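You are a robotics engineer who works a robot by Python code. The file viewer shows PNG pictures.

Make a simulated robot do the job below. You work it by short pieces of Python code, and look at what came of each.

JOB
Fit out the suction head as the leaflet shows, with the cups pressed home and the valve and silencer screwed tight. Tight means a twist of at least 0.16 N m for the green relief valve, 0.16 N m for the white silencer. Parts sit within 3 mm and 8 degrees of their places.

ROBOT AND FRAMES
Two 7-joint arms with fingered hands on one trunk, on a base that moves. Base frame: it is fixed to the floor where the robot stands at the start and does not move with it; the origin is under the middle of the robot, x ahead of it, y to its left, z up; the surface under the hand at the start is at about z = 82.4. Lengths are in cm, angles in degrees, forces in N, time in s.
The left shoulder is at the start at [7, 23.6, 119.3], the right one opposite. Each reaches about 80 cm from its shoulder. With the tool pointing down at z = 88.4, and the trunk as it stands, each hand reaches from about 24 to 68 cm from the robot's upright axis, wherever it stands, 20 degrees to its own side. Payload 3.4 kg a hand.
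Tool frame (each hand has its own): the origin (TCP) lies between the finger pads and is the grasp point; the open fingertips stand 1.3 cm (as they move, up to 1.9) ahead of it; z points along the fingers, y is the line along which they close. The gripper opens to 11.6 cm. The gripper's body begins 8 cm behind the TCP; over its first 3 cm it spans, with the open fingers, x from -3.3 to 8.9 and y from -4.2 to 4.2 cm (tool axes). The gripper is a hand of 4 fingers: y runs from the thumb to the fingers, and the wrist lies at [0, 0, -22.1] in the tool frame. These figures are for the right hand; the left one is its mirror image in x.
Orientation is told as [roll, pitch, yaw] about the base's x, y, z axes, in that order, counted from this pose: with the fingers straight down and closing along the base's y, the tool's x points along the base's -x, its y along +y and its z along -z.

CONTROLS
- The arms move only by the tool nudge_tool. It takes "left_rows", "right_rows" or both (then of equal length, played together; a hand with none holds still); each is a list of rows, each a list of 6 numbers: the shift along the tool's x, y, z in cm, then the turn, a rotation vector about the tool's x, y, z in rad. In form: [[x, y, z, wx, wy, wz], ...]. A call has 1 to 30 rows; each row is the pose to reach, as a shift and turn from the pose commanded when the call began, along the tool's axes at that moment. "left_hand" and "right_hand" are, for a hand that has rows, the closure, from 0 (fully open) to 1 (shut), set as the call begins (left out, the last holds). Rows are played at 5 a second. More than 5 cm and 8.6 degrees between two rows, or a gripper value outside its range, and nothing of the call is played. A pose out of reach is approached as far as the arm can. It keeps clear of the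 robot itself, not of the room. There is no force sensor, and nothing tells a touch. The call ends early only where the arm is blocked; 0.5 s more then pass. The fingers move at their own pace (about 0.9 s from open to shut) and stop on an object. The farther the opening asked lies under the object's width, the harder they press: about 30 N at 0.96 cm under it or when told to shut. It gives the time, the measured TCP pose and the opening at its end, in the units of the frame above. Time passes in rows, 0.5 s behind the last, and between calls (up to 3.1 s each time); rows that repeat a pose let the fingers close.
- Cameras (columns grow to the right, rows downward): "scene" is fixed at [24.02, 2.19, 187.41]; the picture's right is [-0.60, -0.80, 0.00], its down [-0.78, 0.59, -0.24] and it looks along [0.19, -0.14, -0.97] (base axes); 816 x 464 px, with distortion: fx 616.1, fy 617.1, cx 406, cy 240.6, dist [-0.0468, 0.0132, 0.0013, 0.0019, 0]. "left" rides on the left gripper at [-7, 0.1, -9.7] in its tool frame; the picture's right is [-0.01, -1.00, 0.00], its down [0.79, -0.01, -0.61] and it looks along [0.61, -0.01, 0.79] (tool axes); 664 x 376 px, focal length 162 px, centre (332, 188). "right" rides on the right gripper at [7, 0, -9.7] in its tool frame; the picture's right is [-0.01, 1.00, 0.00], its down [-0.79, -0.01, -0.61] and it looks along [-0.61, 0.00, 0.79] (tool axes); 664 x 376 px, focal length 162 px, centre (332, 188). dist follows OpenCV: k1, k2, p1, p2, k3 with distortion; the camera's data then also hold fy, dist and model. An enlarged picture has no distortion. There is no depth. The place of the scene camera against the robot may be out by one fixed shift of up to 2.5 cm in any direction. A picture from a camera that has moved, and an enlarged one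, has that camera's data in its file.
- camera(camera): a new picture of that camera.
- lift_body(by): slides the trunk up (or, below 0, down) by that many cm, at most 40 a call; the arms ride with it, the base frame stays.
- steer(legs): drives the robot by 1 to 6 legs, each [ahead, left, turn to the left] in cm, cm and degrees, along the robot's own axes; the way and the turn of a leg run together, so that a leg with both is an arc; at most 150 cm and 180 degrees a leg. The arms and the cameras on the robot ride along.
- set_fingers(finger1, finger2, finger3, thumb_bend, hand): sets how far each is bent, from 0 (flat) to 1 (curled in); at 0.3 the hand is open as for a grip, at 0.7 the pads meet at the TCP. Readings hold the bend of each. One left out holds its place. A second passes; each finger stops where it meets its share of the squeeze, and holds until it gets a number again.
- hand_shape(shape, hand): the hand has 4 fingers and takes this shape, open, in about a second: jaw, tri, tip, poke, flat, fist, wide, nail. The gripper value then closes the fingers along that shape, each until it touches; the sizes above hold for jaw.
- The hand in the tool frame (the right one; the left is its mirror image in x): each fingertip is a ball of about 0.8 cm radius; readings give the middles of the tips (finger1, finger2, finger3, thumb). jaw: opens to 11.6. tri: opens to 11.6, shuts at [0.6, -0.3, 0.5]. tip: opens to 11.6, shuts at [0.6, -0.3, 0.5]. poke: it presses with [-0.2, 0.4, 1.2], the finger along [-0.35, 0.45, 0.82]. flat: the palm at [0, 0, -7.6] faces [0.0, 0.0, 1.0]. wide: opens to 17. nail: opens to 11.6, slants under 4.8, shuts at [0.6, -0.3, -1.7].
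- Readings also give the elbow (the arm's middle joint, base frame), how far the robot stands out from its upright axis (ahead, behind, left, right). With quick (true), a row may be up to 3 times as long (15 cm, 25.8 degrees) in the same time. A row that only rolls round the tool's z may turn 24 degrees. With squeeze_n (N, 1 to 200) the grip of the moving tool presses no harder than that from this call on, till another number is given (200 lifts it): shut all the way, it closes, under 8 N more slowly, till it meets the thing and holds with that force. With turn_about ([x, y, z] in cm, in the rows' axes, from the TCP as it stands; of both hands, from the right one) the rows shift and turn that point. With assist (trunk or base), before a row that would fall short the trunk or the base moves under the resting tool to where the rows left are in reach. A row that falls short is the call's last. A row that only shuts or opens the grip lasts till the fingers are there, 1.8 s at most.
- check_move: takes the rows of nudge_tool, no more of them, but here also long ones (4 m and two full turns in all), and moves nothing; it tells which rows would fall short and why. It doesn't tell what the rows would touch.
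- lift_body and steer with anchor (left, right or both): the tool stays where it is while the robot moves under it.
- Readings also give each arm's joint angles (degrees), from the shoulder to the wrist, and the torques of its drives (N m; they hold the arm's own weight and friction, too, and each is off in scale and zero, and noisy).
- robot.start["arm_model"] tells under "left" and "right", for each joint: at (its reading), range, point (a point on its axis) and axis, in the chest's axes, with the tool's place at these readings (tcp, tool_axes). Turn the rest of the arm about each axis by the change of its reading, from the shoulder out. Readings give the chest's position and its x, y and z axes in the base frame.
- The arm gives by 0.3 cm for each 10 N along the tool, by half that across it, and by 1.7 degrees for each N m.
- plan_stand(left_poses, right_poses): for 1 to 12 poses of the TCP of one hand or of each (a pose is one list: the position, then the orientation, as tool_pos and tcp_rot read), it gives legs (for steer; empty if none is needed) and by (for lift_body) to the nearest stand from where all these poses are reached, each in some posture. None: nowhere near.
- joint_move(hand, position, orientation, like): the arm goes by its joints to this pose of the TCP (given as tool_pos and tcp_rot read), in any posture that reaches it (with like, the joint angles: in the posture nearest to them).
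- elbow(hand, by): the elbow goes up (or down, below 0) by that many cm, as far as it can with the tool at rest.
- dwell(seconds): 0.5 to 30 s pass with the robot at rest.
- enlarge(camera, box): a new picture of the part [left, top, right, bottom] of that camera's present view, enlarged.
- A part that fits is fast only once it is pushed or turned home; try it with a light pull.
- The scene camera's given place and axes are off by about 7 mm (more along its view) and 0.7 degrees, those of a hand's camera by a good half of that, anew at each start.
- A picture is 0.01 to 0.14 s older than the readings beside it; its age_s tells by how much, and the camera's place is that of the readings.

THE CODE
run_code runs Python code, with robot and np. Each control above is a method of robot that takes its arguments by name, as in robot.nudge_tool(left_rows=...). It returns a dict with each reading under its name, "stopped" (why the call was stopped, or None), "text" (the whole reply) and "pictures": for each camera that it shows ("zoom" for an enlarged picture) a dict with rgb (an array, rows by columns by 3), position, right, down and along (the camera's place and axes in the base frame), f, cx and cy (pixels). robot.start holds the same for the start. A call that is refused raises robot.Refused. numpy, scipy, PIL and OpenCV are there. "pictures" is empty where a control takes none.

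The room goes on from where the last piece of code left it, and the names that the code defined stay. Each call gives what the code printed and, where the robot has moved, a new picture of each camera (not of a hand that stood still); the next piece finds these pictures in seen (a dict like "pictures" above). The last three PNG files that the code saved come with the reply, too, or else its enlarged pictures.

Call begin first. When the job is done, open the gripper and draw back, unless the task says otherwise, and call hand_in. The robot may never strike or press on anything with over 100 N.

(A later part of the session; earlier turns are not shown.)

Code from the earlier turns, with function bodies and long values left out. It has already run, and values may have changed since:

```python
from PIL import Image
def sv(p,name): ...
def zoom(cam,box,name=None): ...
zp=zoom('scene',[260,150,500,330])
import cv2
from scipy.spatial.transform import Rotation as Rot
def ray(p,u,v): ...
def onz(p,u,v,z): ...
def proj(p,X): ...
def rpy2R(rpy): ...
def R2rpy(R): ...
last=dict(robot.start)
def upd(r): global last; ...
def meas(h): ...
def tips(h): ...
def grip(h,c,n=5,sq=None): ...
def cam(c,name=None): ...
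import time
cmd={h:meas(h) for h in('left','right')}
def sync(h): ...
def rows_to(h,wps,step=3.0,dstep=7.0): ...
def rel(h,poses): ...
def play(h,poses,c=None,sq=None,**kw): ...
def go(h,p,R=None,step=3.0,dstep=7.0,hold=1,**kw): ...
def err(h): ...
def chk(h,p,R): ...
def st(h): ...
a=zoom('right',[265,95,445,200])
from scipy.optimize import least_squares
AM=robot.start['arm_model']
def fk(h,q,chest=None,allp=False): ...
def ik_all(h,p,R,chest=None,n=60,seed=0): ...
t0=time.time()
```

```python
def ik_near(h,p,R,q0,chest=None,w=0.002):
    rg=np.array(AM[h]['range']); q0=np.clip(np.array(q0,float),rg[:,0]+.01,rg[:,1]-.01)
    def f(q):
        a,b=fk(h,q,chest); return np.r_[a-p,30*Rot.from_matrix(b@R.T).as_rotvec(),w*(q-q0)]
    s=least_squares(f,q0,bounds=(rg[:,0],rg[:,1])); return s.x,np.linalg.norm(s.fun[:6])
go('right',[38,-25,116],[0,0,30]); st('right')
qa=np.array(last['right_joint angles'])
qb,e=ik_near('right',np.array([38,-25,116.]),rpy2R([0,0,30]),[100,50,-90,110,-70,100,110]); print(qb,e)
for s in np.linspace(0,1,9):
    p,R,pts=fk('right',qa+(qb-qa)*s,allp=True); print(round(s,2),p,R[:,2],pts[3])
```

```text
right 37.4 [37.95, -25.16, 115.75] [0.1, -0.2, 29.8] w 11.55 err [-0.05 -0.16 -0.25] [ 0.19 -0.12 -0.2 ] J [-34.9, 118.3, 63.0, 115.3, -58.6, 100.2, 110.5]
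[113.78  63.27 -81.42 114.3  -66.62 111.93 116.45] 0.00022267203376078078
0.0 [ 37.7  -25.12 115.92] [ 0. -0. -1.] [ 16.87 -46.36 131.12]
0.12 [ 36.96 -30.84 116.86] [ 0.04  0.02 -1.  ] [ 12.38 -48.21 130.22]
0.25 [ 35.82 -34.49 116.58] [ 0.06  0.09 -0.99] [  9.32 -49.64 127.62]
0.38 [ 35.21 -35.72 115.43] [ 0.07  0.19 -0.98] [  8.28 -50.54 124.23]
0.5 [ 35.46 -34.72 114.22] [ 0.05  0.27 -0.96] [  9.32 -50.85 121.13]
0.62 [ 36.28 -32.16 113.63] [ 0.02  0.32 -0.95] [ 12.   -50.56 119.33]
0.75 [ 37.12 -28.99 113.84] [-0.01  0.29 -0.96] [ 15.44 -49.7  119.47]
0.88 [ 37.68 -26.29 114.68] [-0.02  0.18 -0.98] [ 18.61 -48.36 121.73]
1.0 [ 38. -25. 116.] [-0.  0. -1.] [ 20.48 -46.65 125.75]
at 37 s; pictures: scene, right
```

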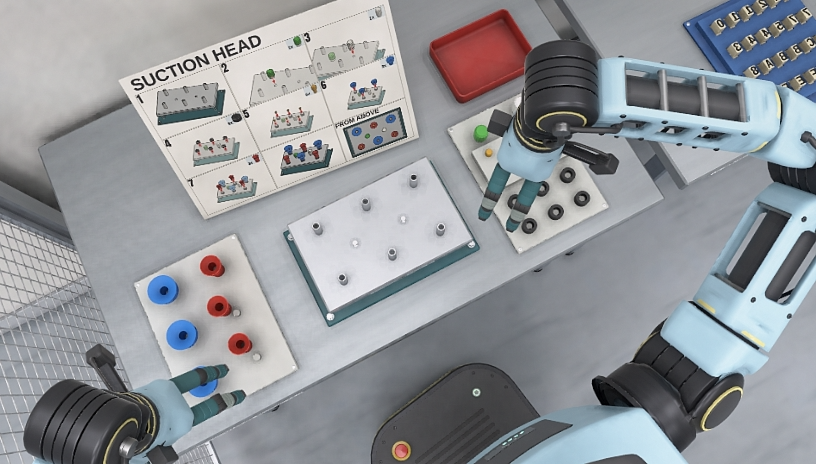

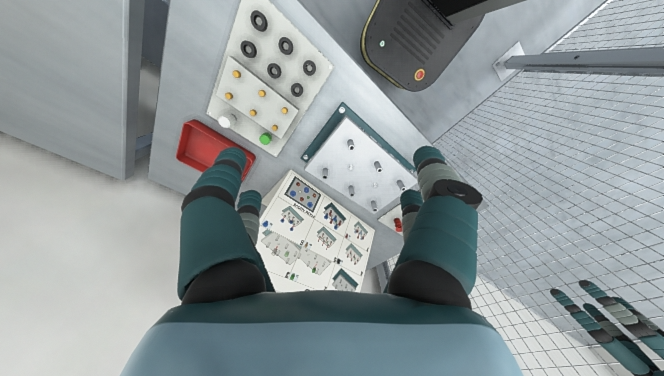

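```python
r=upd(robot.joint_move(hand='right',position=[38,-25,114],orientation=[0,0,30],like=list(map(float,qb))))
cmd['right']=(np.array([38,-25,114.]),rpy2R([0,0,30])); st('right')
def tool2(h):
    return meas(h)
def snap(h,X,half=55,name=None):
    # enlarged picture centred on base point X
    p0=camnom(h); u,v=proj(p0,X)
    hw=half; hh=half*376/664
    u=np.clip(u,hw,664-hw); v=np.clip(v,hh,376-hh)
    r=robot.enlarge(camera=h,box=[int(round(u-hw)),int(round(v-hh)),int(round(u+hw)),int(round(v+hh))])
    p=dict(r['pictures']['zoom']); p['tool']=meas(h); p['h']=h
    if name: sv(p,name)
    return p
CN={}
for h in('left','right'):
    p=robot.start['pictures'][h]; tp=np.array(robot.start[h+'_tool_pos']); tR=rpy2R(robot.start[h+'_tcp_rot'])
    CN[h]=(tR.T@(p['position']-tp),tR.T@np.c_[p['right'],p['down'],p['along']])
    print(h,np.round(CN[h][0],3),np.round(CN[h][1].T,4).tolist())
def camnom(h):
    tp,tR=meas(h); M=tR@CN[h][1]
    return dict(position=tp+tR@CN[h][0],right=M[:,0],down=M[:,1],along=M[:,2],f=162.5,cx=332,cy=188)
go('right',[46,-10,100],[0,0,20],hold=3); st('right')
p=snap('right',[47,-10,90],110,'v.png')
tp,tR=meas('right'); print(np.round(tR.T@(p['position']-tp),3),np.round((tR.T@np.c_[p['right'],p['down'],p['along']]).T,4).tolist())
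print(repr(p['position'].tolist()),p['right'].tolist(),p['f'],p['cx'],p['cy'])
for i in range(3):
    upd(robot.dwell(seconds=0.5)); st('right')
```

```text
right 41.2 [38.16, -24.96, 113.95] [0.3, 0.1, 29.8] w 11.55 err [ 0.16  0.04 -0.05] [ 0.21  0.24 -0.2 ] J [111.1, 65.0, -81.6, 117.1, -68.3, 109.7, 116.8]
left [-6.95  0.3  -9.73] [[-0.0116, -1.0, 0.0004], [0.7939, -0.0096, -0.6081], [0.608, -0.0069, 0.7939]]
right [ 7.    0.18 -9.92] [[-0.0103, 1.0, -0.0016], [-0.7934, -0.0092, -0.6088], [-0.6087, -0.005, 0.7934]]
right 43.5 [46.01, -9.98, 100.02] [-0.2, 0.2, 20.0] w 11.55 err [0.01 0.02 0.02] [-0.26  0.12  0.  ] J [96.9, 34.3, -93.3, 101.1, -84.6, 89.6, 136.6]
[ 6.91  0.12 -9.79] [[-0.0093, 1.0, 0.002], [-0.793, -0.0061, -0.6092], [-0.6091, -0.0072, 0.793]]
[39.5, -12.19, 109.83] [-0.3333, 0.9428, -0.0055] 488.9 344.0 324.9
right 44.0 [46.03, -9.96, 100.01] [-0.1, 0.1, 20.0] w 11.55 err [0.03 0.04 0.01] [-0.13  0.06  0.  ] J [96.8, 34.4, -93.3, 101.1, -84.6, 89.6, 136.6]
right 44.5 [46.03, -9.97, 100.02] [-0.1, 0.1, 20.0] w 11.55 err [0.03 0.03 0.02] [-0.13  0.06  0.  ] J [96.8, 34.4, -93.3, 101.1, -84.6, 89.6, 136.6]
right 45.0 [46.03, -9.97, 100.02] [-0.1, 0.1, 20.0] w 11.55 err [0.03 0.03 0.02] [-0.13  0.06  0.  ] J [96.8, 34.4, -93.3, 101.1, -84.6, 89.6, 136.6]
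at 45 s; pictures: scene, right, v.png
```

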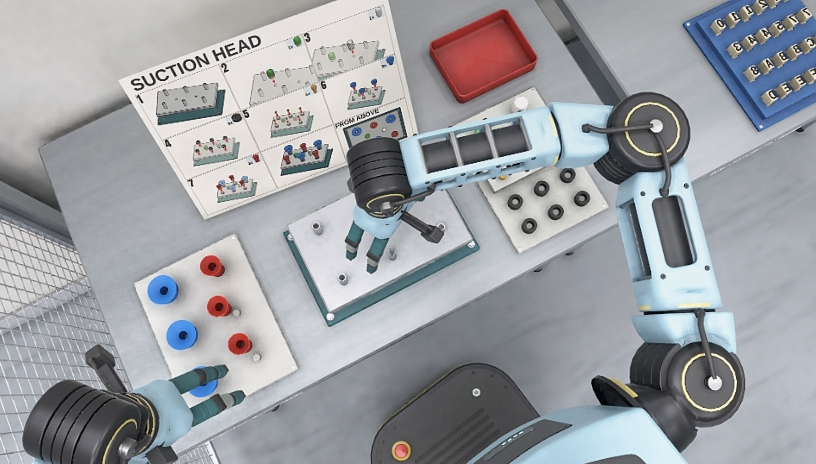

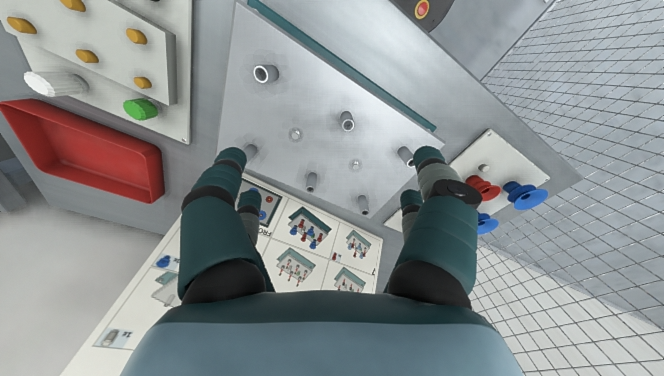

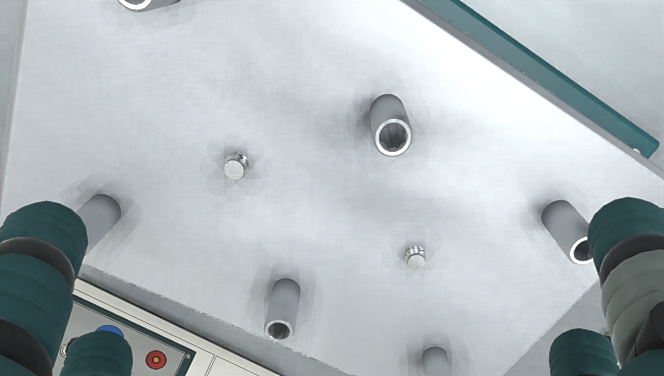

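```python
def tri(obs):
    A=np.zeros((3,3));B=np.zeros(3)
    for p,u,v in obs:
        o,d=ray(p,u,v); M=np.eye(3)-np.outer(d,d); A+=M;B+=M@o
    return np.linalg.solve(A,B)
print(tri([(a,335,111),(p,393,136),(zp,438,260)]),tri([(a,335,111),(p,393,136)]))
print(tri([(a,320,337),(p,279,329),(zp,371,131)]),tri([(a,320,337),(p,279,329)]))
print(tri([(a,214,211),(p,234,169),(zp,467,175)]),tri([(a,214,211),(p,234,169)]))
print(tri([(a,426,205),(p,415,259),(zp,345,237)]),tri([(a,426,205),(p,415,259)]))
for n,(u,v) in dict(F=(68,118),E=(335,111),D=(606,104),C=(116,341),B=(320,337),A=(529,331)).items(): print(n,onz(a,u,v,91))
print(tri([(a,68,118),(zp,564,196)]),tri([(a,606,104),(zp,311,325)]))
```

```text
[43.04 -8.94 93.19] [43.89 -8.88 91.82]
[ 51.   -10.44  95.1 ] [ 53.72 -10.48  91.84]
[ 44.91 -13.2   96.13] [ 48.31 -14.33  88.61]
[47.99 -5.56 91.3 ] [49.55 -5.11 89.02]
F [ 42.64 -18.35  91.  ]
E [44.17 -8.8  91.  ]
D [45.71  0.76 91.  ]
C [ 52.87 -19.97  91.  ]
B [ 54.4  -10.48  91.  ]
A [55.84 -0.86 91.  ]
[ 40.37 -16.12  97.89] [44.2  -0.25 93.16]
at 45 s; pictures: none, as the robot has not moved
```

```python
ST={n:onz(a,u,v,91.8) for n,(u,v) in dict(F=(68,118),E=(335,111),D=(606,104),C=(116,341),B=(320,337),A=(529,331)).items()}
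print(ST)
def visible(h,X):
    p0=camnom(h); d=np.array(X)-p0['position']
    if d@p0['along']<2: return False
    u,v=proj(p0,X)
    return 20<u<644 and 15<v<270
CAL={'right':[],'left':[]}
def calview(h,P,rpy,names=None):
    go(h,P,rpy,hold=4)
    rec=dict(tool=meas(h),cmd=cmd[h],J=last[h+'_joint angles'],chest=(np.array(last['chest position']),np.array(last['chest axes']).T),pics={})
    for n,X in ST.items():
        if visible(h,X): rec['pics'][n]=snap(h,X,55)
    CAL[h].append(rec); st(h)
for P,rpy in [([46,-10,100],[0,0,20]),([48,-6,98],[0,0,0]),([44,-14,98],[0,0,0]),([46,-10,104],[0,0,50]),([48,-14,98],[0,0,80]),([48,-6,98],[0,0,80]),([48,-10,101],[0,0,125]),([48,-10,98],[0,0,170]),([47,-10,101],[0,0,215]),([47,-10,99],[0,0,260]),([47,-10,101],[0,0,170]),([47,-10,100],[15,0,100]),([47,-10,100],[-15,0,80]),([47,-10,100],[0,-15,40]),([44,-10,100],[0,12,10])]:
    calview('right',P,rpy)
import pickle
pickle.dump(CAL,open('cal.pkl','wb'))
def rect(p,C,half=1.5,n=150,z=None):
    C=np.array(C,float); s=(np.arange(n)-(n-1)/2)*2*half/n
    X=C[0]-s[:,None]+0*s[None,:]; Y=C[1]-s[None,:]+0*s[:,None]
    D=np.stack([X,Y,np.full_like(X,C[2])],-1)-p['position']
    zz=D@p['along']
    u=p['cx']+p['f']*(D@p['right'])/zz; v=p['cy']+p['f']*(D@p['down'])/zz
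    return cv2.remap(p['rgb'],u.astype('f4'),v.astype('f4'),cv2.INTER_LINEAR)
rowsI=[]
for rec in CAL['right']:
    rowsI.append(np.vstack([rect(rec['pics'][n],ST[n],1.5,80) if n in rec['pics'] else np.zeros((80,80,3),'u1') for n in 'ABCDEF']))
Image.fromarray(np.hstack(rowsI)).save('m.png')
```

```text
{'F': array([ 42.44, -18.07,  91.8 ]), 'E': array([43.91, -8.87, 91.8 ]), 'D': array([45.39,  0.34, 91.8 ]), 'C': array([ 52.29, -19.62,  91.8 ]), 'B': array([ 53.76, -10.48,  91.8 ]), 'A': array([55.14, -1.23, 91.8 ])}
right 46.1 [46.03, -9.97, 100.02] [-0.1, 0.1, 20.0] w 11.55 err [0.03 0.03 0.02] [-0.13  0.06  0.  ] J [96.8, 34.4, -93.3, 101.1, -84.6, 89.6, 136.6]
right 47.6 [48.05, -6.08, 97.85] [0.1, 0.1, 0.1] w 11.55 err [ 0.05 -0.08 -0.15] [0.1 0.1 0.1] J [96.9, 25.0, -96.3, 91.7, -83.8, 86.4, 156.0]
right 49.1 [44.0, -13.85, 97.85] [0.1, 0.1, 0.1] w 11.55 err [ 0.    0.15 -0.15] [0.1 0.1 0.1] J [97.9, 43.6, -96.8, 109.8, -85.1, 86.7, 155.6]
right 51.6 [46.01, -9.92, 103.9] [0.0, 0.2, 49.8] w 11.55 err [ 0.01  0.08 -0.1 ] [-0.15  0.13 -0.2 ] J [101.5, 34.0, -91.2, 99.8, -79.8, 93.7, 106.3]
right 53.5 [48.07, -14.05, 97.91] [0.2, 0.2, 80.2] w 11.55 err [ 0.07 -0.05 -0.09] [-0.16  0.23  0.2 ] J [94.7, 39.3, -93.9, 98.9, -86.5, 88.7, 69.3]
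right 55.0 [47.84, -5.97, 97.94] [0.2, 0.0, 80.1] w 11.55 err [-0.16  0.03 -0.06] [0.03 0.2  0.1 ] J [94.0, 25.5, -93.0, 92.2, -86.5, 88.6, 76.5]
right 57.3 [48.12, -10.08, 100.91] [0.3, 0.0, 125.0] w 11.55 err [ 0.12 -0.08 -0.09] [-0.17  0.25  0.  ] J [95.8, 32.2, -90.6, 95.2, -84.8, 92.2, 28.1]
right 59.6 [48.05, -9.89, 98.09] [0.0, -0.4, 170.2] w 11.55 err [0.05 0.11 0.09] [0.07 0.39 0.2 ] J [92.1, 32.4, -91.0, 95.8, -88.1, 89.9, -16.8]
right 61.9 [47.1, -10.1, 101.09] [0.3, -0.1, -145.2] w 11.55 err [ 0.1  -0.1   0.09] [-0.3  -0.09 -0.2 ] J [94.2, 33.3, -88.9, 98.2, -86.3, 93.0, -59.8]
right 64.2 [47.2, -9.89, 98.97] [-0.1, -0.2, -100.1] w 11.55 err [ 0.2   0.11 -0.03] [-0.18  0.13 -0.1 ] J [91.5, 33.3, -89.0, 98.3, -88.7, 91.7, -104.8]
right 67.7 [47.16, -10.0, 101.02] [0.0, 0.1, 169.9] w 11.55 err [0.16 0.   0.02] [-0.02 -0.1  -0.1 ] J [95.4, 33.6, -89.7, 98.6, -85.3, 92.4, -14.8]
right 70.8 [46.99, -10.04, 100.03] [15.2, 0.0, 99.8] w 11.55 err [-0.01 -0.04  0.03] [-0.03  0.2  -0.2 ] J [96.6, 25.0, -94.5, 80.9, -73.0, 99.7, 46.7]
right 72.9 [47.17, -9.83, 99.95] [-15.1, -0.1, 80.1] w 11.55 err [ 0.17  0.17 -0.05] [ 0.08 -0.12  0.1 ] J [101.8, 36.2, -97.9, 111.7, -96.6, 84.3, 85.8]
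right 75.2 [46.97, -9.9, 99.97] [0.2, -15.1, 40.0] w 11.55 err [-0.03  0.1  -0.03] [0.21 0.05 0.05] J [98.3, 44.6, -94.1, 112.9, -91.2, 75.9, 118.9]
right 77.3 [44.0, -9.93, 100.02] [-0.3, 12.0, 10.0] w 11.55 err [0.   0.07 0.02] [-0.29 -0.05  0.06] J [98.9, 30.1, -95.5, 93.6, -73.1, 95.8, 143.3]
at 77 s; pictures: scene, right, m.png
```

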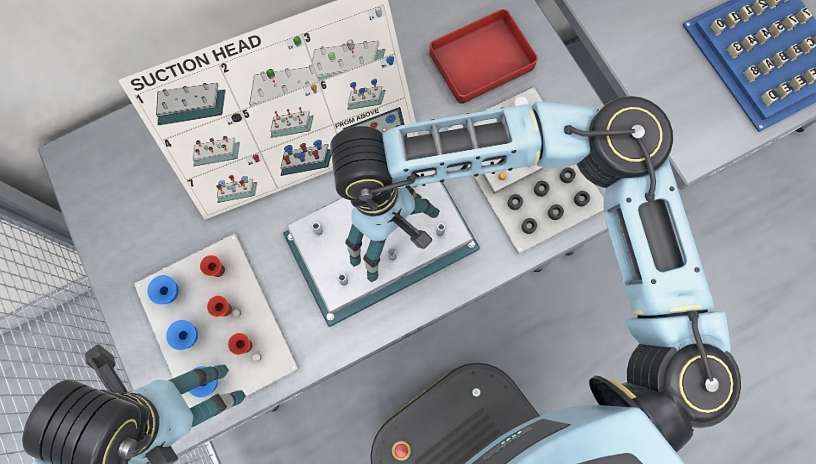

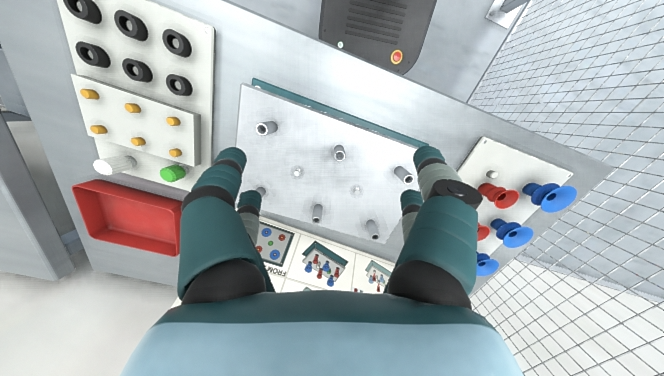

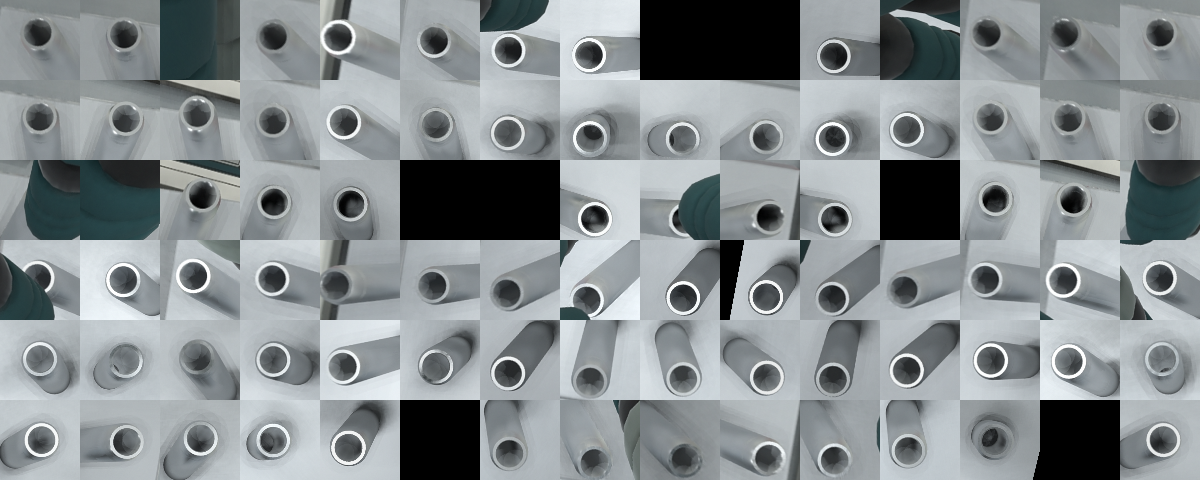

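```python
from scipy import ndimage as ndi
def circfit(g,c0,r0,dr,sign,res,nang=72,fixr=None):
    # g gray rectified; c0 (row,col) px; radii in px; sign +1: brighter outside
    c=np.array(c0,float); r=r0
    ang=np.arange(nang)*2*np.pi/nang
    for it in range(3):
        rr=np.arange(r-dr,r+dr+.01,0.25)
        I=ndi.map_coordinates(g,[c[0]+np.sin(ang)[:,None]*rr,c[1]+np.cos(ang)[:,None]*rr],order=1,mode='nearest')
        G=ndi.gaussian_filter1d(I,4,axis=1,order=1); G=G*sign if sign else np.abs(G)
        k=G.argmax(1); w=G.max(1); ok=(k>0)&(k<len(rr)-1)&(w>0.15*np.median(w))&(w>0.05)
        if ok.sum()<10: return c,r,9,0
        P=np.c_[c[0]+np.sin(ang)*rr[k],c[1]+np.cos(ang)*rr[k]][ok]
        s=least_squares(lambda x:np.linalg.norm(P-x[:2],axis=1)-(fixr or x[2]),[c[0],c[1],r],loss='cauchy',f_scale=0.6)
        c=s.x[:2]; r=fixr or s.x[2]
    inl=np.abs(s.fun)<1.0
    return c,r,np.sqrt(np.mean(s.fun[inl]**2)) if inl.any() else 9,inl.sum()/nang
def px2w(C,half,n,c):
    return np.array([C[0]-(c[0]-(n-1)/2)*2*half/n,C[1]-(c[1]-(n-1)/2)*2*half/n,C[2]])
def find_stem(p,C,half=1.6):
    n=int(half*100); res=2*half/n
    im=rect(p,C,half,n); g=im.astype('f4').mean(2)
    yy,xx=np.mgrid[-35:36,-35:36]; rr=np.hypot(yy,xx)*res
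    k1=((rr>0.48)&(rr<0.58)).astype('f4'); k2=((rr>0.30)&(rr<0.42)).astype('f4')
    S=cv2.filter2D(np.log(g+20),-1,k1/k1.sum()-k2/k2.sum(),borderType=cv2.BORDER_REPLICATE)
    S[:25]=S[-25:]=-9;S[:,:25]=S[:,-25:]=-9
    c0=np.unravel_index(S.argmax(),S.shape)
    c,r,rms,fr=circfit(g,c0,0.46/res,5,1,res)
    X=px2w(C,half,n,c)
    vis=im.copy(); cv2.circle(vis,(int(c[1]*16),int(c[0]*16)),int(r*16),(255,0,0) if fr>0.7 else (0,0,255),1,cv2.LINE_AA,4)
    return X,r*res,fr,vis
def detect_all(h):
    cols=[];obs=[]
    for i,rec in enumerate(CAL[h]):
        col=[]
        for n in 'ABCDEF':
            if n not in rec['pics']: col.append(np.zeros((90,90,3),'u1')); continue
            p=rec['pics'][n]; X,r,fr,vis=find_stem(p,ST[n]); col.append(cv2.resize(vis,(90,90),interpolation=cv2.INTER_AREA))
            if fr>0.7 and 0.40<r<0.52:
                u,v=proj(p,X); obs.append((i,n,(u-p['cx'])/p['f'],(v-p['cy'])/p['f'],r,fr))
        cols.append(np.vstack(col))
    Image.fromarray(np.hstack(cols)).save('m.png'); return obs
obsR=detect_all('right'); print(len(obsR),np.mean([o[4] for o in obsR]))
def campose(p): return np.array(p['position']),np.c_[p['right'],p['down'],p['along']]
def BA(h,obs,src,free=False):
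    recs=CAL[h]; names='ABCDEF'
    def base(rec):
        if src=='cam':
            pc,Rc=campose(list(rec['pics'].values())[0]); U,_,V=np.linalg.svd(Rc); return pc,U@V
        if src=='fk': tp,tR=fk(h,rec['J'],rec['chest'])
        else: tp,tR=rec[src]
        return tp+tR@CN0[h][0],tR@CN0[h][1]
    B=[base(r) for r in recs]
    def f(x):
        dR=Rot.from_rotvec(x[3:6]).as_matrix(); out=[]
        for i,n,a,b,_,_ in obs:
            pc,Rc=B[i]; X=x[7+3*names.index(n):][:3]
            d=(Rc@dR).T@(X-pc-Rc@x[:3]); out+= [(d[0]/d[2]*(1+x[6])-a)*d[2],(d[1]/d[2]*(1+x[6])-b)*d[2]]
        return np.r_[out,x[6]*(0 if free else 100)]
    x0=np.r_[np.zeros(7),np.concatenate([ST[n] for n in names])]
    s=least_squares(f,x0,loss='soft_l1',f_scale=0.1); return s
def orth(M): U,_,V=np.linalg.svd(M); return U@V
CN0={'right':(np.array([7,0,-9.7]),orth(np.array([[-.009,1,0],[-.793,-.007,-.609],[-.609,-.005,.793]]).T)),
     'left':(np.array([-7,.1,-9.7]),orth(np.array([[-.011,-1,0],[.793,-.009,-.609],[.609,-.007,.793]]).T))}
for src in('cam','tool','cmd','fk'):
    s=BA('right',obsR,src); print(src,'rms',np.sqrt(np.mean(s.fun**2)).round(3),'dt',s.x[:3].round(3),'dr',np.degrees(s.x[3:6]),s.x[6]); print(s.x[7:].reshape(6,3).T)
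```

```text
65 0.5135225392239458
cam rms 0.054 dt [ 0.29  0.15 -0.1 ] dr [ 0.48 -0.32 -0.23] -3.968723562086032e-05
[[ 54.61  53.16  51.74  45.09  43.65  42.22]
 [ -1.44 -10.38 -19.31   0.05  -8.84 -17.75]
 [ 92.58  92.61  92.53  92.62  92.6   92.57]]
tool rms 0.062 dt [0.22 0.04 0.09] dr [ 0.52 -0.11 -0.46] -0.0001110032617060549
[[ 54.53  53.12  51.8   45.03  43.63  42.27]
 [ -1.57 -10.49 -19.37  -0.15  -9.02 -17.91]
 [ 92.34  92.35  92.28  92.39  92.34  92.34]]
cmd rms 0.073 dt [ 0.33 -0.04  0.17] dr [ 0.74 -0.37 -0.16] -0.00018392359901913736
[[ 54.58  53.11  51.68  45.04  43.57  42.13]
 [ -1.63 -10.57 -19.53  -0.11  -9.03 -17.97]
 [ 92.1   92.11  92.16  92.15  92.12  92.1 ]]
fk rms 0.082 dt [ 0.25 -0.04  0.23] dr [ 0.45 -0.09 -0.5 ] -8.228049372307708e-05
[[ 54.16  52.85  51.46  44.76  43.45  42.04]
 [ -1.65 -10.41 -19.26  -0.1   -8.96 -17.81]
 [ 92.55  92.46  92.48  92.42  92.47  92.41]]
at 77 s; pictures: m.png
```

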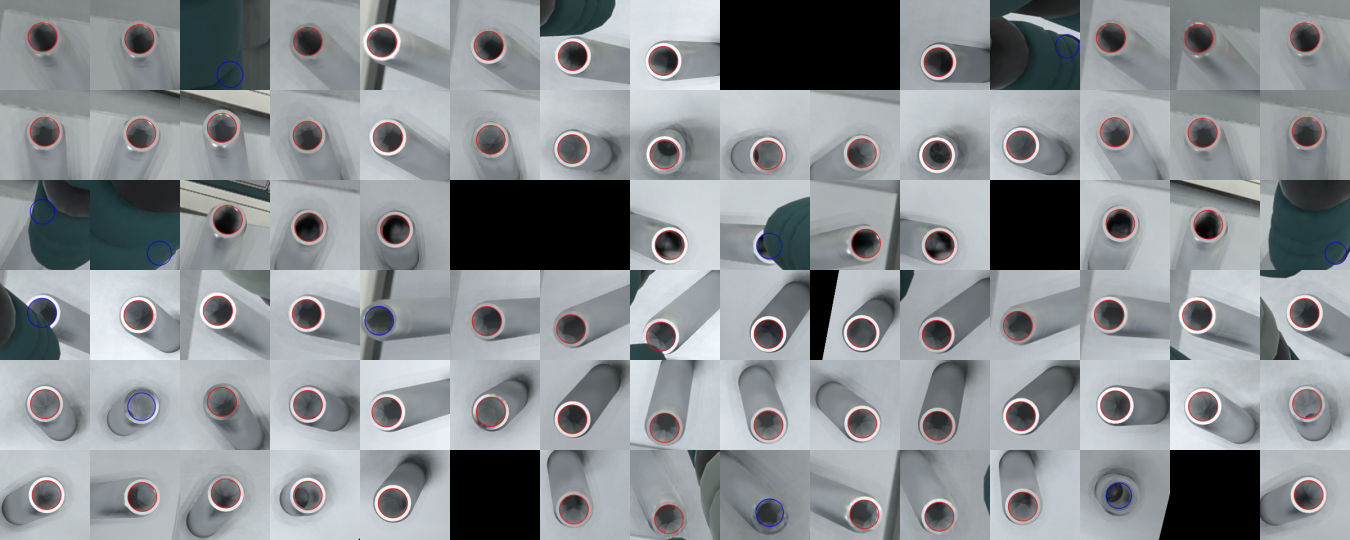

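```python
np.set_printoptions(precision=3,suppress=True,linewidth=170)
s=BA('right',obsR,'cam')
for i,n in enumerate('ABCDEF'): ST[n]=s.x[7+3*i:][:3].copy()
def find_stem(p,C,half=1.6):
    n=int(half*100); res=2*half/n
    im=rect(p,C,half,n); g=im.astype('f4').mean(2)
    yy,xx=np.mgrid[-35:36,-35:36]; rr=np.hypot(yy,xx)*res
    k1=((rr>0.51)&(rr<0.60)).astype('f4'); k2=((rr>0.33)&(rr<0.45)).astype('f4')
    S=cv2.filter2D(np.log(g+20),-1,k1/k1.sum()-k2/k2.sum(),borderType=cv2.BORDER_REPLICATE)
    S[:25]=S[-25:]=-9;S[:,:25]=S[:,-25:]=-9
    c0=np.unravel_index(S.argmax(),S.shape)
    c,r,rms,fr=circfit(g,c0,0.49/res,4,1,res)
    X=px2w(C,half,n,c)
    vis=im.copy(); cv2.circle(vis,(int(c[1]*16),int(c[0]*16)),int(r*16),(255,0,0) if fr>0.7 else (0,0,255),1,cv2.LINE_AA,4)
    return X,r*res,fr,vis
obsR=detect_all('right'); print(len(obsR),np.mean([o[4] for o in obsR]),np.std([o[4] for o in obsR]))
GRID=dict(A=(1,1),B=(1,0),C=(1,-1),D=(-1,1),E=(-1,0),F=(-1,-1))
def grid(g):
    c,s_=np.cos(g[3]),np.sin(g[3])
    return {n:np.array([g[0]+c*i*g[4]-s_*j*g[5],g[1]+s_*i*g[4]+c*j*g[5],g[2]]) for n,(i,j) in GRID.items()}
def BA2(OB,g0,fixg=False):
    hs=list(OB); idx={}; k=6+6*len(hs)
    for h in hs:
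        for i in range(len(CAL[h])): idx[h,i]=k; k+=6
    def f(x,split=False):
        G=grid(x[:6]); out=[]; pri=[]; pc_=[];pt_=[];pm_=[]
        for a_,h in enumerate(hs):
            m=x[6+6*a_:][:6]; mp=CN0[h][0]+m[:3]; mR=CN0[h][1]@Rot.from_rotvec(m[3:]).as_matrix(); P={}
            for i,rec in enumerate(CAL[h]):
                d=x[idx[h,i]:][:6]; tp=rec['tool'][0]+d[:3]; tR=Rot.from_rotvec(d[3:]).as_matrix()@rec['tool'][1]
                P[i]=(tp+tR@mp,tR@mR)
                pc,Rc=campose(list(rec['pics'].values())[0]); Rt=orth(Rc)@CN0[h][1].T; pt=pc-Rt@CN0[h][0]
                e1=np.r_[d[:3],np.degrees(d[3:])]; e2=np.r_[tp-pt,np.degrees(Rot.from_matrix(tR@Rt.T).as_rotvec())]
                e3=np.r_[tp-rec['cmd'][0],np.degrees(Rot.from_matrix(tR@rec['cmd'][1].T).as_rotvec())]
                pt_.append(e1);pc_.append(e2);pm_.append(e3)
                pri+=list(e1/[.08,.08,.08,.15,.15,.15])+list(e2/[.1,.1,.1,.15,.15,.15])
            for i,n,a,b,_,_ in OB[h]:
                pc,Rc=P[i]; d=Rc.T@(G[n]-pc); out+=[(d[0]/d[2]-a)*d[2]/0.015,(d[1]/d[2]-b)*d[2]/0.015]
        if split: return np.array(out)*.015,np.array(pt_),np.array(pc_),np.array(pm_)
        return np.r_[out,pri]
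    x0=np.zeros(k); x0[:6]=g0
    s=least_squares(f,x0,loss='soft_l1',f_scale=2); return s,f(s.x,True)
s,(o,e1,e2,e3)=BA2({'right':obsR},[48.4,-9.6,92.5,np.radians(-9),4.8,9])
print(s.x[:6],np.degrees(s.x[3]),s.x[6:9],np.degrees(s.x[9:12]),'rms',o.std())
print('tool',e1.mean(0),e1.std(0));print('cam',e2.mean(0),e2.std(0));print('cmd',e3.mean(0),e3.std(0))
print(np.c_[e1,e2,e3].round(2))
```

```text
74 0.4907030642572602 0.0038199973120959293
[48.399 -9.706 92.424 -0.158  4.811  9.019] -9.045722032288538 [-0.039  0.181 -0.013] [ 0.406 -0.066 -0.201] rms 0.002916927992198348
tool [-0.001  0.058  0.042 -0.041 -0.004 -0.011] [0.043 0.066 0.059 0.064 0.078 0.041]
cam [ 0.001 -0.089 -0.061  0.032  0.001  0.01 ] [0.046 0.07  0.051 0.069 0.078 0.033]
cmd [ 0.05   0.091  0.01  -0.097  0.095 -0.003] [0.085 0.06  0.052 0.137 0.138 0.132]
[[ 0.07  0.07  0.02 -0.1  -0.02  0.02  0.01 -0.06 -0.06  0.09  0.01  0.03  0.1   0.1   0.04 -0.23  0.04  0.02]
 [-0.01  0.21  0.16 -0.05  0.13 -0.03 -0.06 -0.15 -0.02  0.01 -0.06  0.04  0.04  0.13  0.01  0.05  0.23  0.07]
 [-0.01  0.04  0.13 -0.04  0.09 -0.    0.03 -0.11 -0.07  0.07 -0.14  0.05 -0.01  0.19 -0.02  0.06  0.19  0.1 ]
 [-0.04 -0.05  0.09 -0.1   0.07 -0.08 -0.02 -0.12 -0.06  0.04 -0.05  0.06 -0.03  0.03 -0.01 -0.26  0.2  -0.28]
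 [-0.01  0.07  0.   -0.04  0.06 -0.01 -0.01 -0.01 -0.15  0.05 -0.01  0.07  0.06  0.02 -0.09 -0.2   0.29  0.19]
 [ 0.02 -0.01 -0.02 -0.16 -0.02 -0.01  0.   -0.01 -0.04  0.13  0.02  0.01 -0.14  0.02 -0.08 -0.12  0.18  0.09]
 [-0.    0.12  0.08 -0.04 -0.06 -0.01  0.   -0.11 -0.02  0.09  0.09 -0.03  0.12  0.04 -0.01 -0.22  0.19 -0.01]
 [ 0.01  0.02  0.02 -0.03 -0.17 -0.01 -0.04 -0.17 -0.07 -0.03  0.13 -0.    0.06  0.13  0.11  0.04  0.23  0.19]
 [ 0.05  0.12 -0.07  0.04 -0.03  0.05 -0.03  0.01 -0.    0.    0.03 -0.    0.15  0.02  0.02 -0.26 -0.12 -0.15]
 [ 0.01  0.01  0.1   0.06 -0.09 -0.01  0.06 -0.07  0.04 -0.15  0.03 -0.01  0.21  0.12  0.07 -0.12  0.04 -0.11]
 [-0.12  0.11 -0.02  0.08 -0.09 -0.04  0.03 -0.08 -0.03 -0.03  0.12  0.01  0.04  0.11 -0.    0.07 -0.19 -0.14]
 [ 0.01  0.06  0.02 -0.08 -0.04  0.06 -0.01 -0.16 -0.07  0.03  0.04 -0.05 -0.    0.02  0.05 -0.12  0.15 -0.14]
 [-0.02 -0.04  0.04 -0.07  0.04 -0.08 -0.08  0.01 -0.15  0.05 -0.01  0.02  0.15  0.13 -0.01  0.01 -0.08  0.02]
 [ 0.05  0.06  0.05 -0.08  0.   -0.04  0.12 -0.23 -0.1   0.12 -0.13 -0.02  0.02  0.16  0.02  0.13  0.05  0.01]
 [-0.02  0.09  0.05  0.01  0.07  0.04  0.   -0.07 -0.11 -0.01 -0.04 -0.01 -0.02  0.16  0.07 -0.28  0.02  0.1 ]]
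at 77 s; pictures: m.png
```

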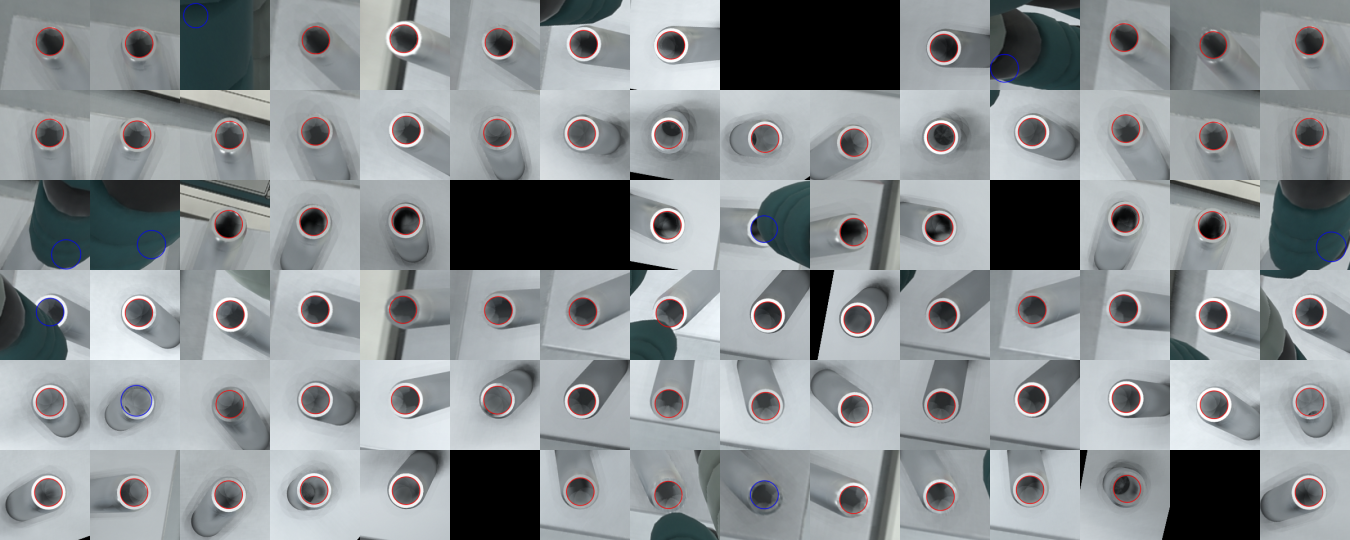

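```python
G0=s.x[:6].copy(); G0[4]=4.8;G0[5]=9.0; ST=grid(G0)
MNT={'right':(CN0['right'][0]+s.x[6:9],CN0['right'][1]@Rot.from_rotvec(s.x[9:12]).as_matrix())}
P0=robot.start['pictures']
print(tri([(P0['scene'],401,451),(P0['left'],320,106),(P0['right'],425,35)]),tri([(P0['scene'],477,392),(P0['left'],361,107),(P0['right'],371,36)]))
for uv in[(341,88),(310,95),(372,95),(306,150),(376,150)]: print(onz(P0['left'],*uv,25))
print(onz(P0['left'],160,25,82.4),onz(P0['left'],556,114,82.4))
for n in 'ABCDEF':
    print(n,ST[n],chk('left',ST[n]+[0,0,4],[0,0,-60])[:200])
print(robot.plan_stand(left_poses=[[*map(float,ST[n]+[0,0,4]),0,0,-60] for n in 'ABCDEF']+[[62,25,86,0,0,-60]],right_poses=[[*map(float,ST[n]+[0,0,4]),0,0,60] for n in 'AD']+[[53,-45,86,0,0,60],[33,-31,85,0,0,60]]))
z=zoom('left',[230,40,470,176])
```

```text
[14.072 12.522 24.398] [ 13.761 -11.978  22.839]
[24.371  0.423 25.   ]
[20.813 17.786 25.   ]
[ 21.161 -17.235  25.   ]
[-12.433  22.942  25.   ]
[-11.947 -25.291  25.   ]
[41.05  41.305 82.4  ] [ 24.735 -55.644  82.4  ]
A [54.554 -1.573 92.424] every row is in reach
left fingertips at the last pose, as now bent (base frame): [[61.1, 0.3, 96.1], [59.2, 3.6, 96.1], [47.8, -3.1, 96.1], [49.7, -6.3, 96.1]]
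B [ 53.139 -10.461  92.424] left hand would fall short: row 1 (row 1: the arm would meet the other arm; short by 10.5 cm and 14.0 degrees; no clear posture reaches the last pose from here; it does with the base 0.0 cm ahead and 
C [ 51.724 -19.349  92.424] left hand would fall short: row 1 (row 1: the arm would meet the other arm; short by 19.4 cm and 24.0 degrees; no clear posture reaches the last pose from here; it does with the base 20.0 cm ahead and
D [45.074 -0.064 92.424] every row is in reach
left fingertips at the last pose, as now bent (base frame): [[51.7, 1.8, 96.1], [49.7, 5.1, 96.1], [38.3, -1.6, 96.0], [40.2, -4.9, 96.0]]
E [43.659 -8.952 92.424] left hand would fall short: row 1 (row 1: the arm would meet the other arm; short by 5.8 cm and 9.0 degrees; no clear posture reaches the last pose from here; it does with the base 10.0 cm ahead and 0
F [ 42.244 -17.84   92.424] left hand would fall short: row 1 (row 1: the arm would meet the other arm; short by 18.5 cm and 24.0 degrees; no clear posture reaches the last pose from here; it does with the base 10.0 cm ahead and
{'stopped': None, 'text': 'legs: [[22.5, -7.5, 0.0]]\nby: 20.0', 'legs': [[22.5, -7.5, 0.0]], 'by': 20.0, 'pictures': {}}
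at 77 s; pictures: scene, 166_zoom.png
```

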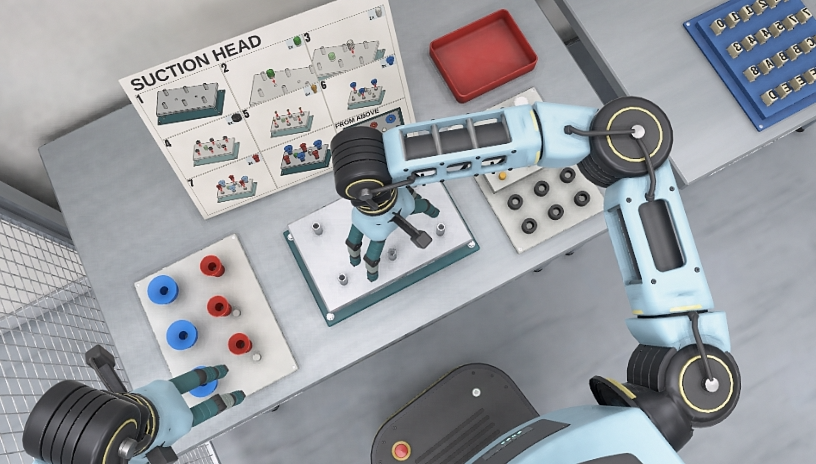

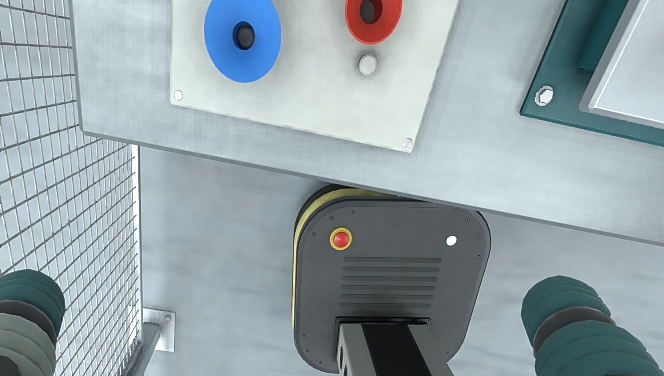

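```python
def fuse(p):
    # best tool pose from the two readings, then calibrated camera pose
    h=p['h']; pc,Rc=campose(p); Rt=orth(Rc)@CN0[h][1].T; pt=pc-Rt@CN0[h][0]
    tp,tR=p['tool']
    P=0.6*tp+0.4*pt; R=orth(tR+Rt)
    return P,R
def setpose(p,P,R):
    h=p['h']; q=dict(p); M=R@MNT[h][1]
    q.update(position=P+R@MNT[h][0],right=M[:,0],down=M[:,1],along=M[:,2],T=(P,R)); return q
def cal(p): return setpose(p,*fuse(p))
def csnap(h,X,half=55,name=None): return cal(snap(h,X,half,name))
V={}
go('right',[44,-25,100],[0,0,20])
for k,(P,yaw) in enumerate([([46,-38,97],-9),([46,-40,97],81),([42,-38,97],171),([46,-38,97],261)]):
    go('right',P,[0,0,yaw],hold=4); st('right')
    V[k]=dict(gv=csnap('right',[53,-40.5,86],90),ins=csnap('right',[45.5,-39,85],100),rg=csnap('right',[35.5,-37,84],110),g=csnap('right',[53,-36,85],55),w=csnap('right',[53,-45,86],55))
for nm in('gv','ins','rg'):
    Image.fromarray(np.vstack([np.hstack([V[0][nm]['rgb'],V[1][nm]['rgb']]),np.hstack([V[2][nm]['rgb'],V[3][nm]['rgb']])])).save(nm+'.png')
```

```text
right 81.8 [45.94, -37.84, 96.83] [-0.1, 0.0, -9.1] w 11.55 err [-0.06  0.16 -0.17] [-0.099  0.016 -0.1  ] J [97.2, 73.7, -97.4, 100.9, -88.3, 88.9, 126.1]
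right 85.3 [46.06, -40.08, 96.97] [0.1, 0.1, 81.1] w 11.55 err [ 0.06 -0.08 -0.03] [-0.083  0.114  0.1  ] J [92.1, 75.1, -92.5, 98.4, -89.5, 89.6, 32.3]
right 88.8 [41.9, -37.98, 97.07] [0.2, 0.0, 171.1] w 11.55 err [-0.1   0.02  0.07] [-0.198  0.031  0.1  ] J [88.4, 81.5, -88.1, 110.9, -90.3, 90.4, -51.7]
right 92.8 [46.0, -37.99, 96.88] [0.0, 0.2, -99.0] w 11.55 err [ 0.    0.01 -0.12] [ 0.198 -0.031 -0.   ] J [88.7, 73.9, -89.3, 100.8, -90.5, 89.4, -144.1]
at 93 s; pictures: scene, right, gv.png, ins.png, rg.png
```

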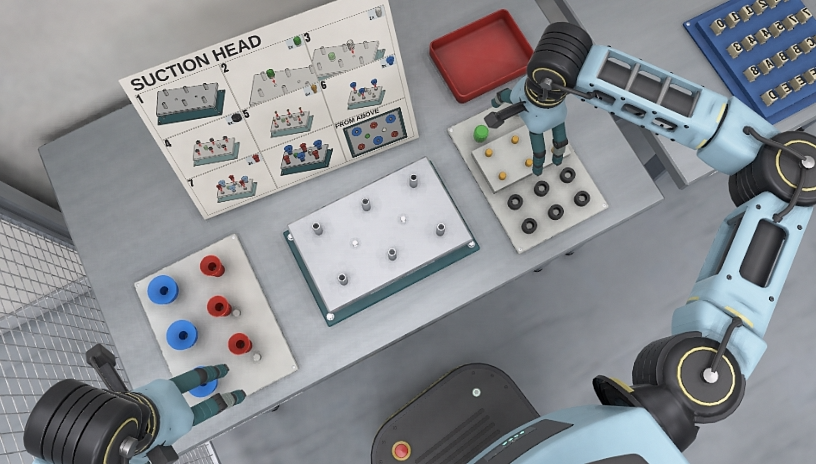

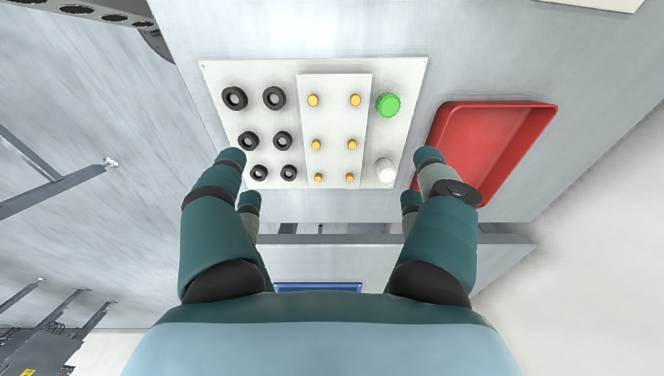

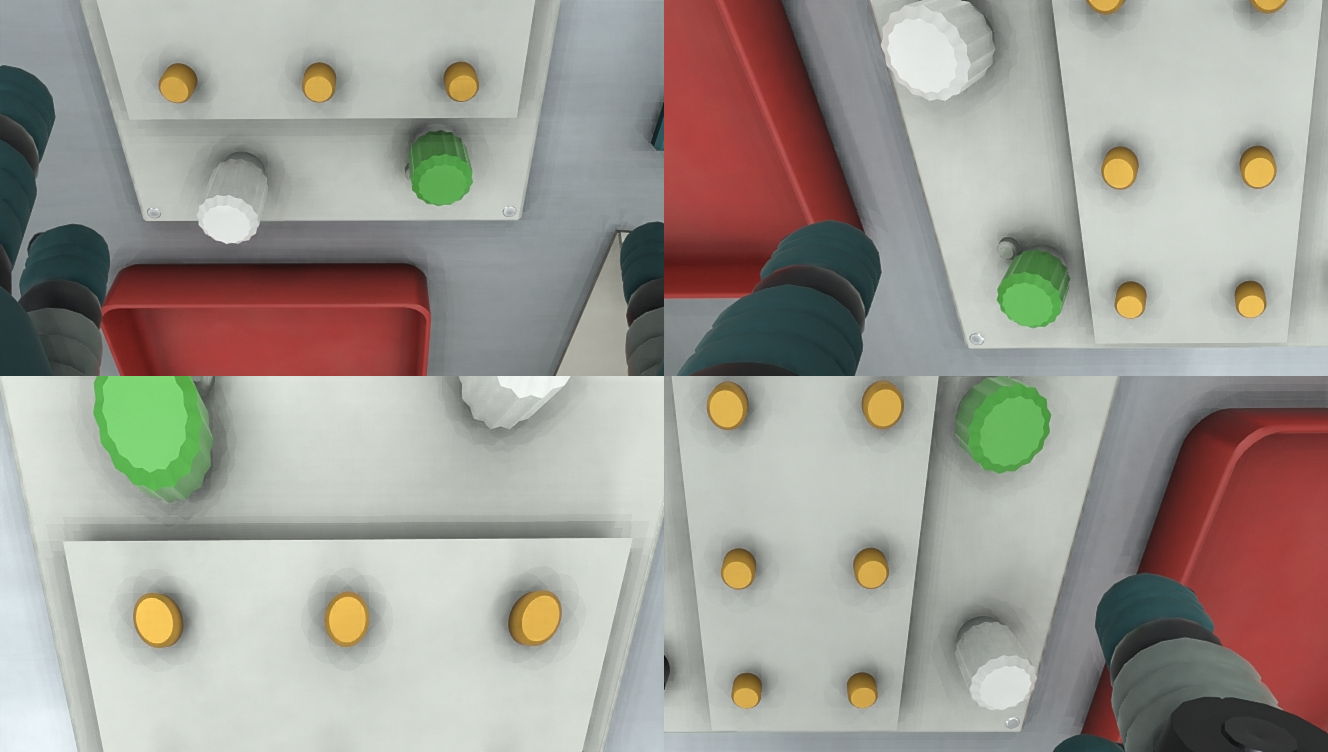

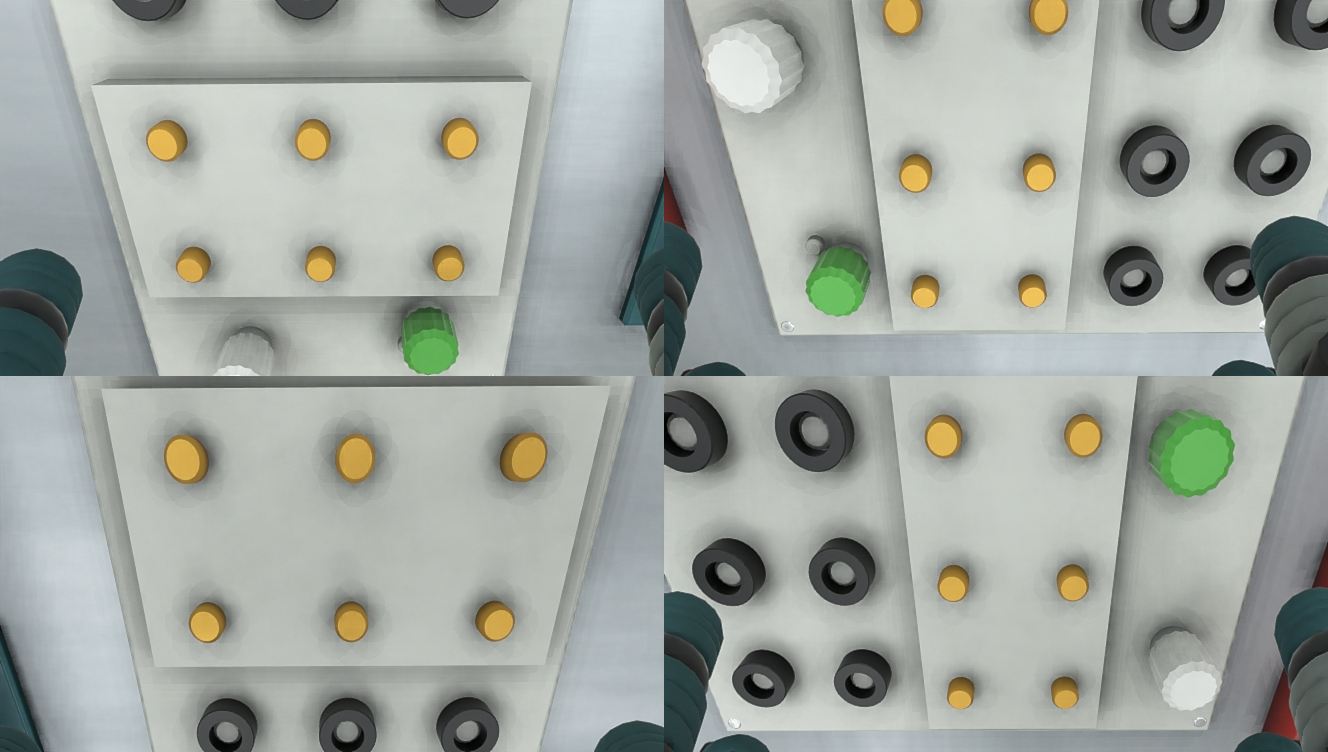

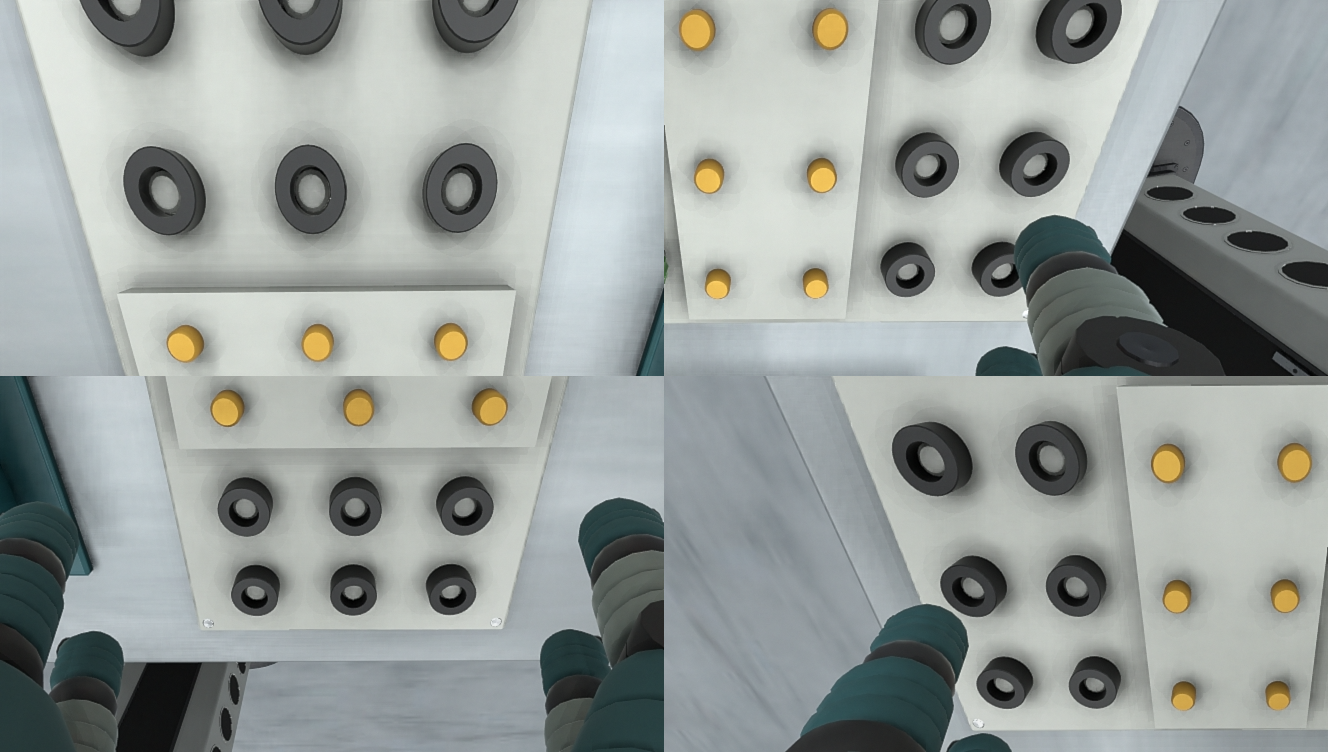

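```python
def T(nm,*o):
    ob=[(V[k][n][0] if 0 else V[k][n],u-664*(k%2),v-376*(k//2)) for (n,k,u,v) in o]
    X=tri(ob); e=[np.linalg.norm(proj(p,X)-[u,v]) for p,u,v in ob]; print(nm,X,np.round(e,1)); return X
INS={}
INS[0]=T('i far L',('ins',0,449,266),('ins',2,185,460),('ins',1,925,294),('ins',3,1083,436))
INS[1]=T('i far M',('ins',0,320,266),('ins',2,355,459),('ins',1,915,176),('ins',3,1072,586))
INS[2]=T('i far R',('ins',0,192,266),('ins',2,525,457),('ins',1,902,16),('ins',3,1065,696))
INS[3]=T('i near L',('ins',0,460,140),('ins',2,206,624),('ins',1,1032,293),('ins',3,942,437))
INS[4]=T('i near M',('ins',0,312,141),('ins',2,351,624),('ins',1,1040,175),('ins',3,953,587))
INS[5]=T('i near R',('ins',0,165,142),('ins',2,496,623),('ins',1,1049,15),('ins',3,960,696))
T('block c',('ins',0,530,82),('ins',2,154,667),('rg',3,1117,388),('rg',0,514,290))
T('block c',('ins',0,93,85),('ins',2,545,665),('rg',0,118,293))
T('tray c',('gv',0,510,212),('gv',1,977,339))
T('tray c',('gv',0,153,213),('gv',3,1012,723))
GV=T('green',('gv',0,442,182),('gv',1,1030,301),('gv',3,1006,424))
WS=T('white',('gv',0,228,221),('gv',1,922,57),('gv',3,1003,688))
RG={}
RG[0]=T('r far L',('rg',0,461,187),('rg',2,244,512),('rg',1,909,276),('rg',3,1049,458))
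RG[1]=T('r far M',('rg',0,310,189),('rg',2,355,513),('rg',1,929,169),('rg',3,1074,590))
RG[2]=T('r far R',('rg',0,160,190),('rg',2,466,511),('rg',3,1094,688))
RG[3]=T('r near L',('rg',2,254,596),('rg',3,928,459))
RG[4]=T('r near M',('rg',2,353,596),('rg',1,1038,168),('rg',3,970,590))
RG[5]=T('r near R',('rg',2,452,595),('rg',1,1083,23),('rg',3,1002,688))
ims=[]
for k in range(4):
    ims.append(np.hstack([rect(V[k]['gv'],GV,2,200),rect(V[k]['gv'],WS,2,200),rect(V[k]['ins'],INS[1],2,200),rect(V[k]['rg'],RG[1],2,200)]))
im=np.vstack(ims)
for i in range(4):
    for j in range(4):
        for r_ in(25,50,75): cv2.circle(im,(100+200*j,100+200*i),r_,(255,0,0),1)
Image.fromarray(im).save('m.png')
```

```text
i far L [ 49.46  -34.684  85.046] [1.  1.4 1.6 1.1]
i far M [ 48.574 -40.148  85.103] [1.4 0.7 2.4 1.4]
i far R [ 47.72  -45.576  85.09 ] [2.  0.9 2.8 0.9]
i near L [ 44.502 -33.895  85.012] [0.9 1.  2.2 1.5]
i near M [ 43.624 -39.363  85.12 ] [1.6 0.8 1.7 1. ]
i near R [ 42.762 -44.776  85.111] [1.4 1.1 2.5 0.6]
block c [ 43.094 -31.182  84.409] [0.2 1.  1.4 0.8]
block c [ 40.561 -46.962  84.29 ] [1.8 2.5 1.1]
tray c [ 57.877 -32.56   82.563] [0.1 0.1]
tray c [ 54.858 -50.057  82.818] [0.1 0.1]
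green [ 53.294 -35.806  85.732] [1.7 1.8 4.4]
white [ 53.195 -44.939  86.884] [3.1 5.  2.5]
r far L [ 39.524 -33.048  83.888] [2.4 1.5 1.9 0.9]
r far M [ 38.64  -38.556  83.955] [1.7 1.9 2.5 0.6]
r far R [ 37.742 -44.046  83.89 ] [1.6 0.5 1.4]
r near L [ 34.569 -32.273  83.915] [0.9 1.3]
r near M [ 33.723 -37.773  83.949] [1.3 1.8 0.3]
r near R [ 32.817 -43.285  83.857] [1.3 2.8 0.7]
at 93 s; pictures: m.png
```

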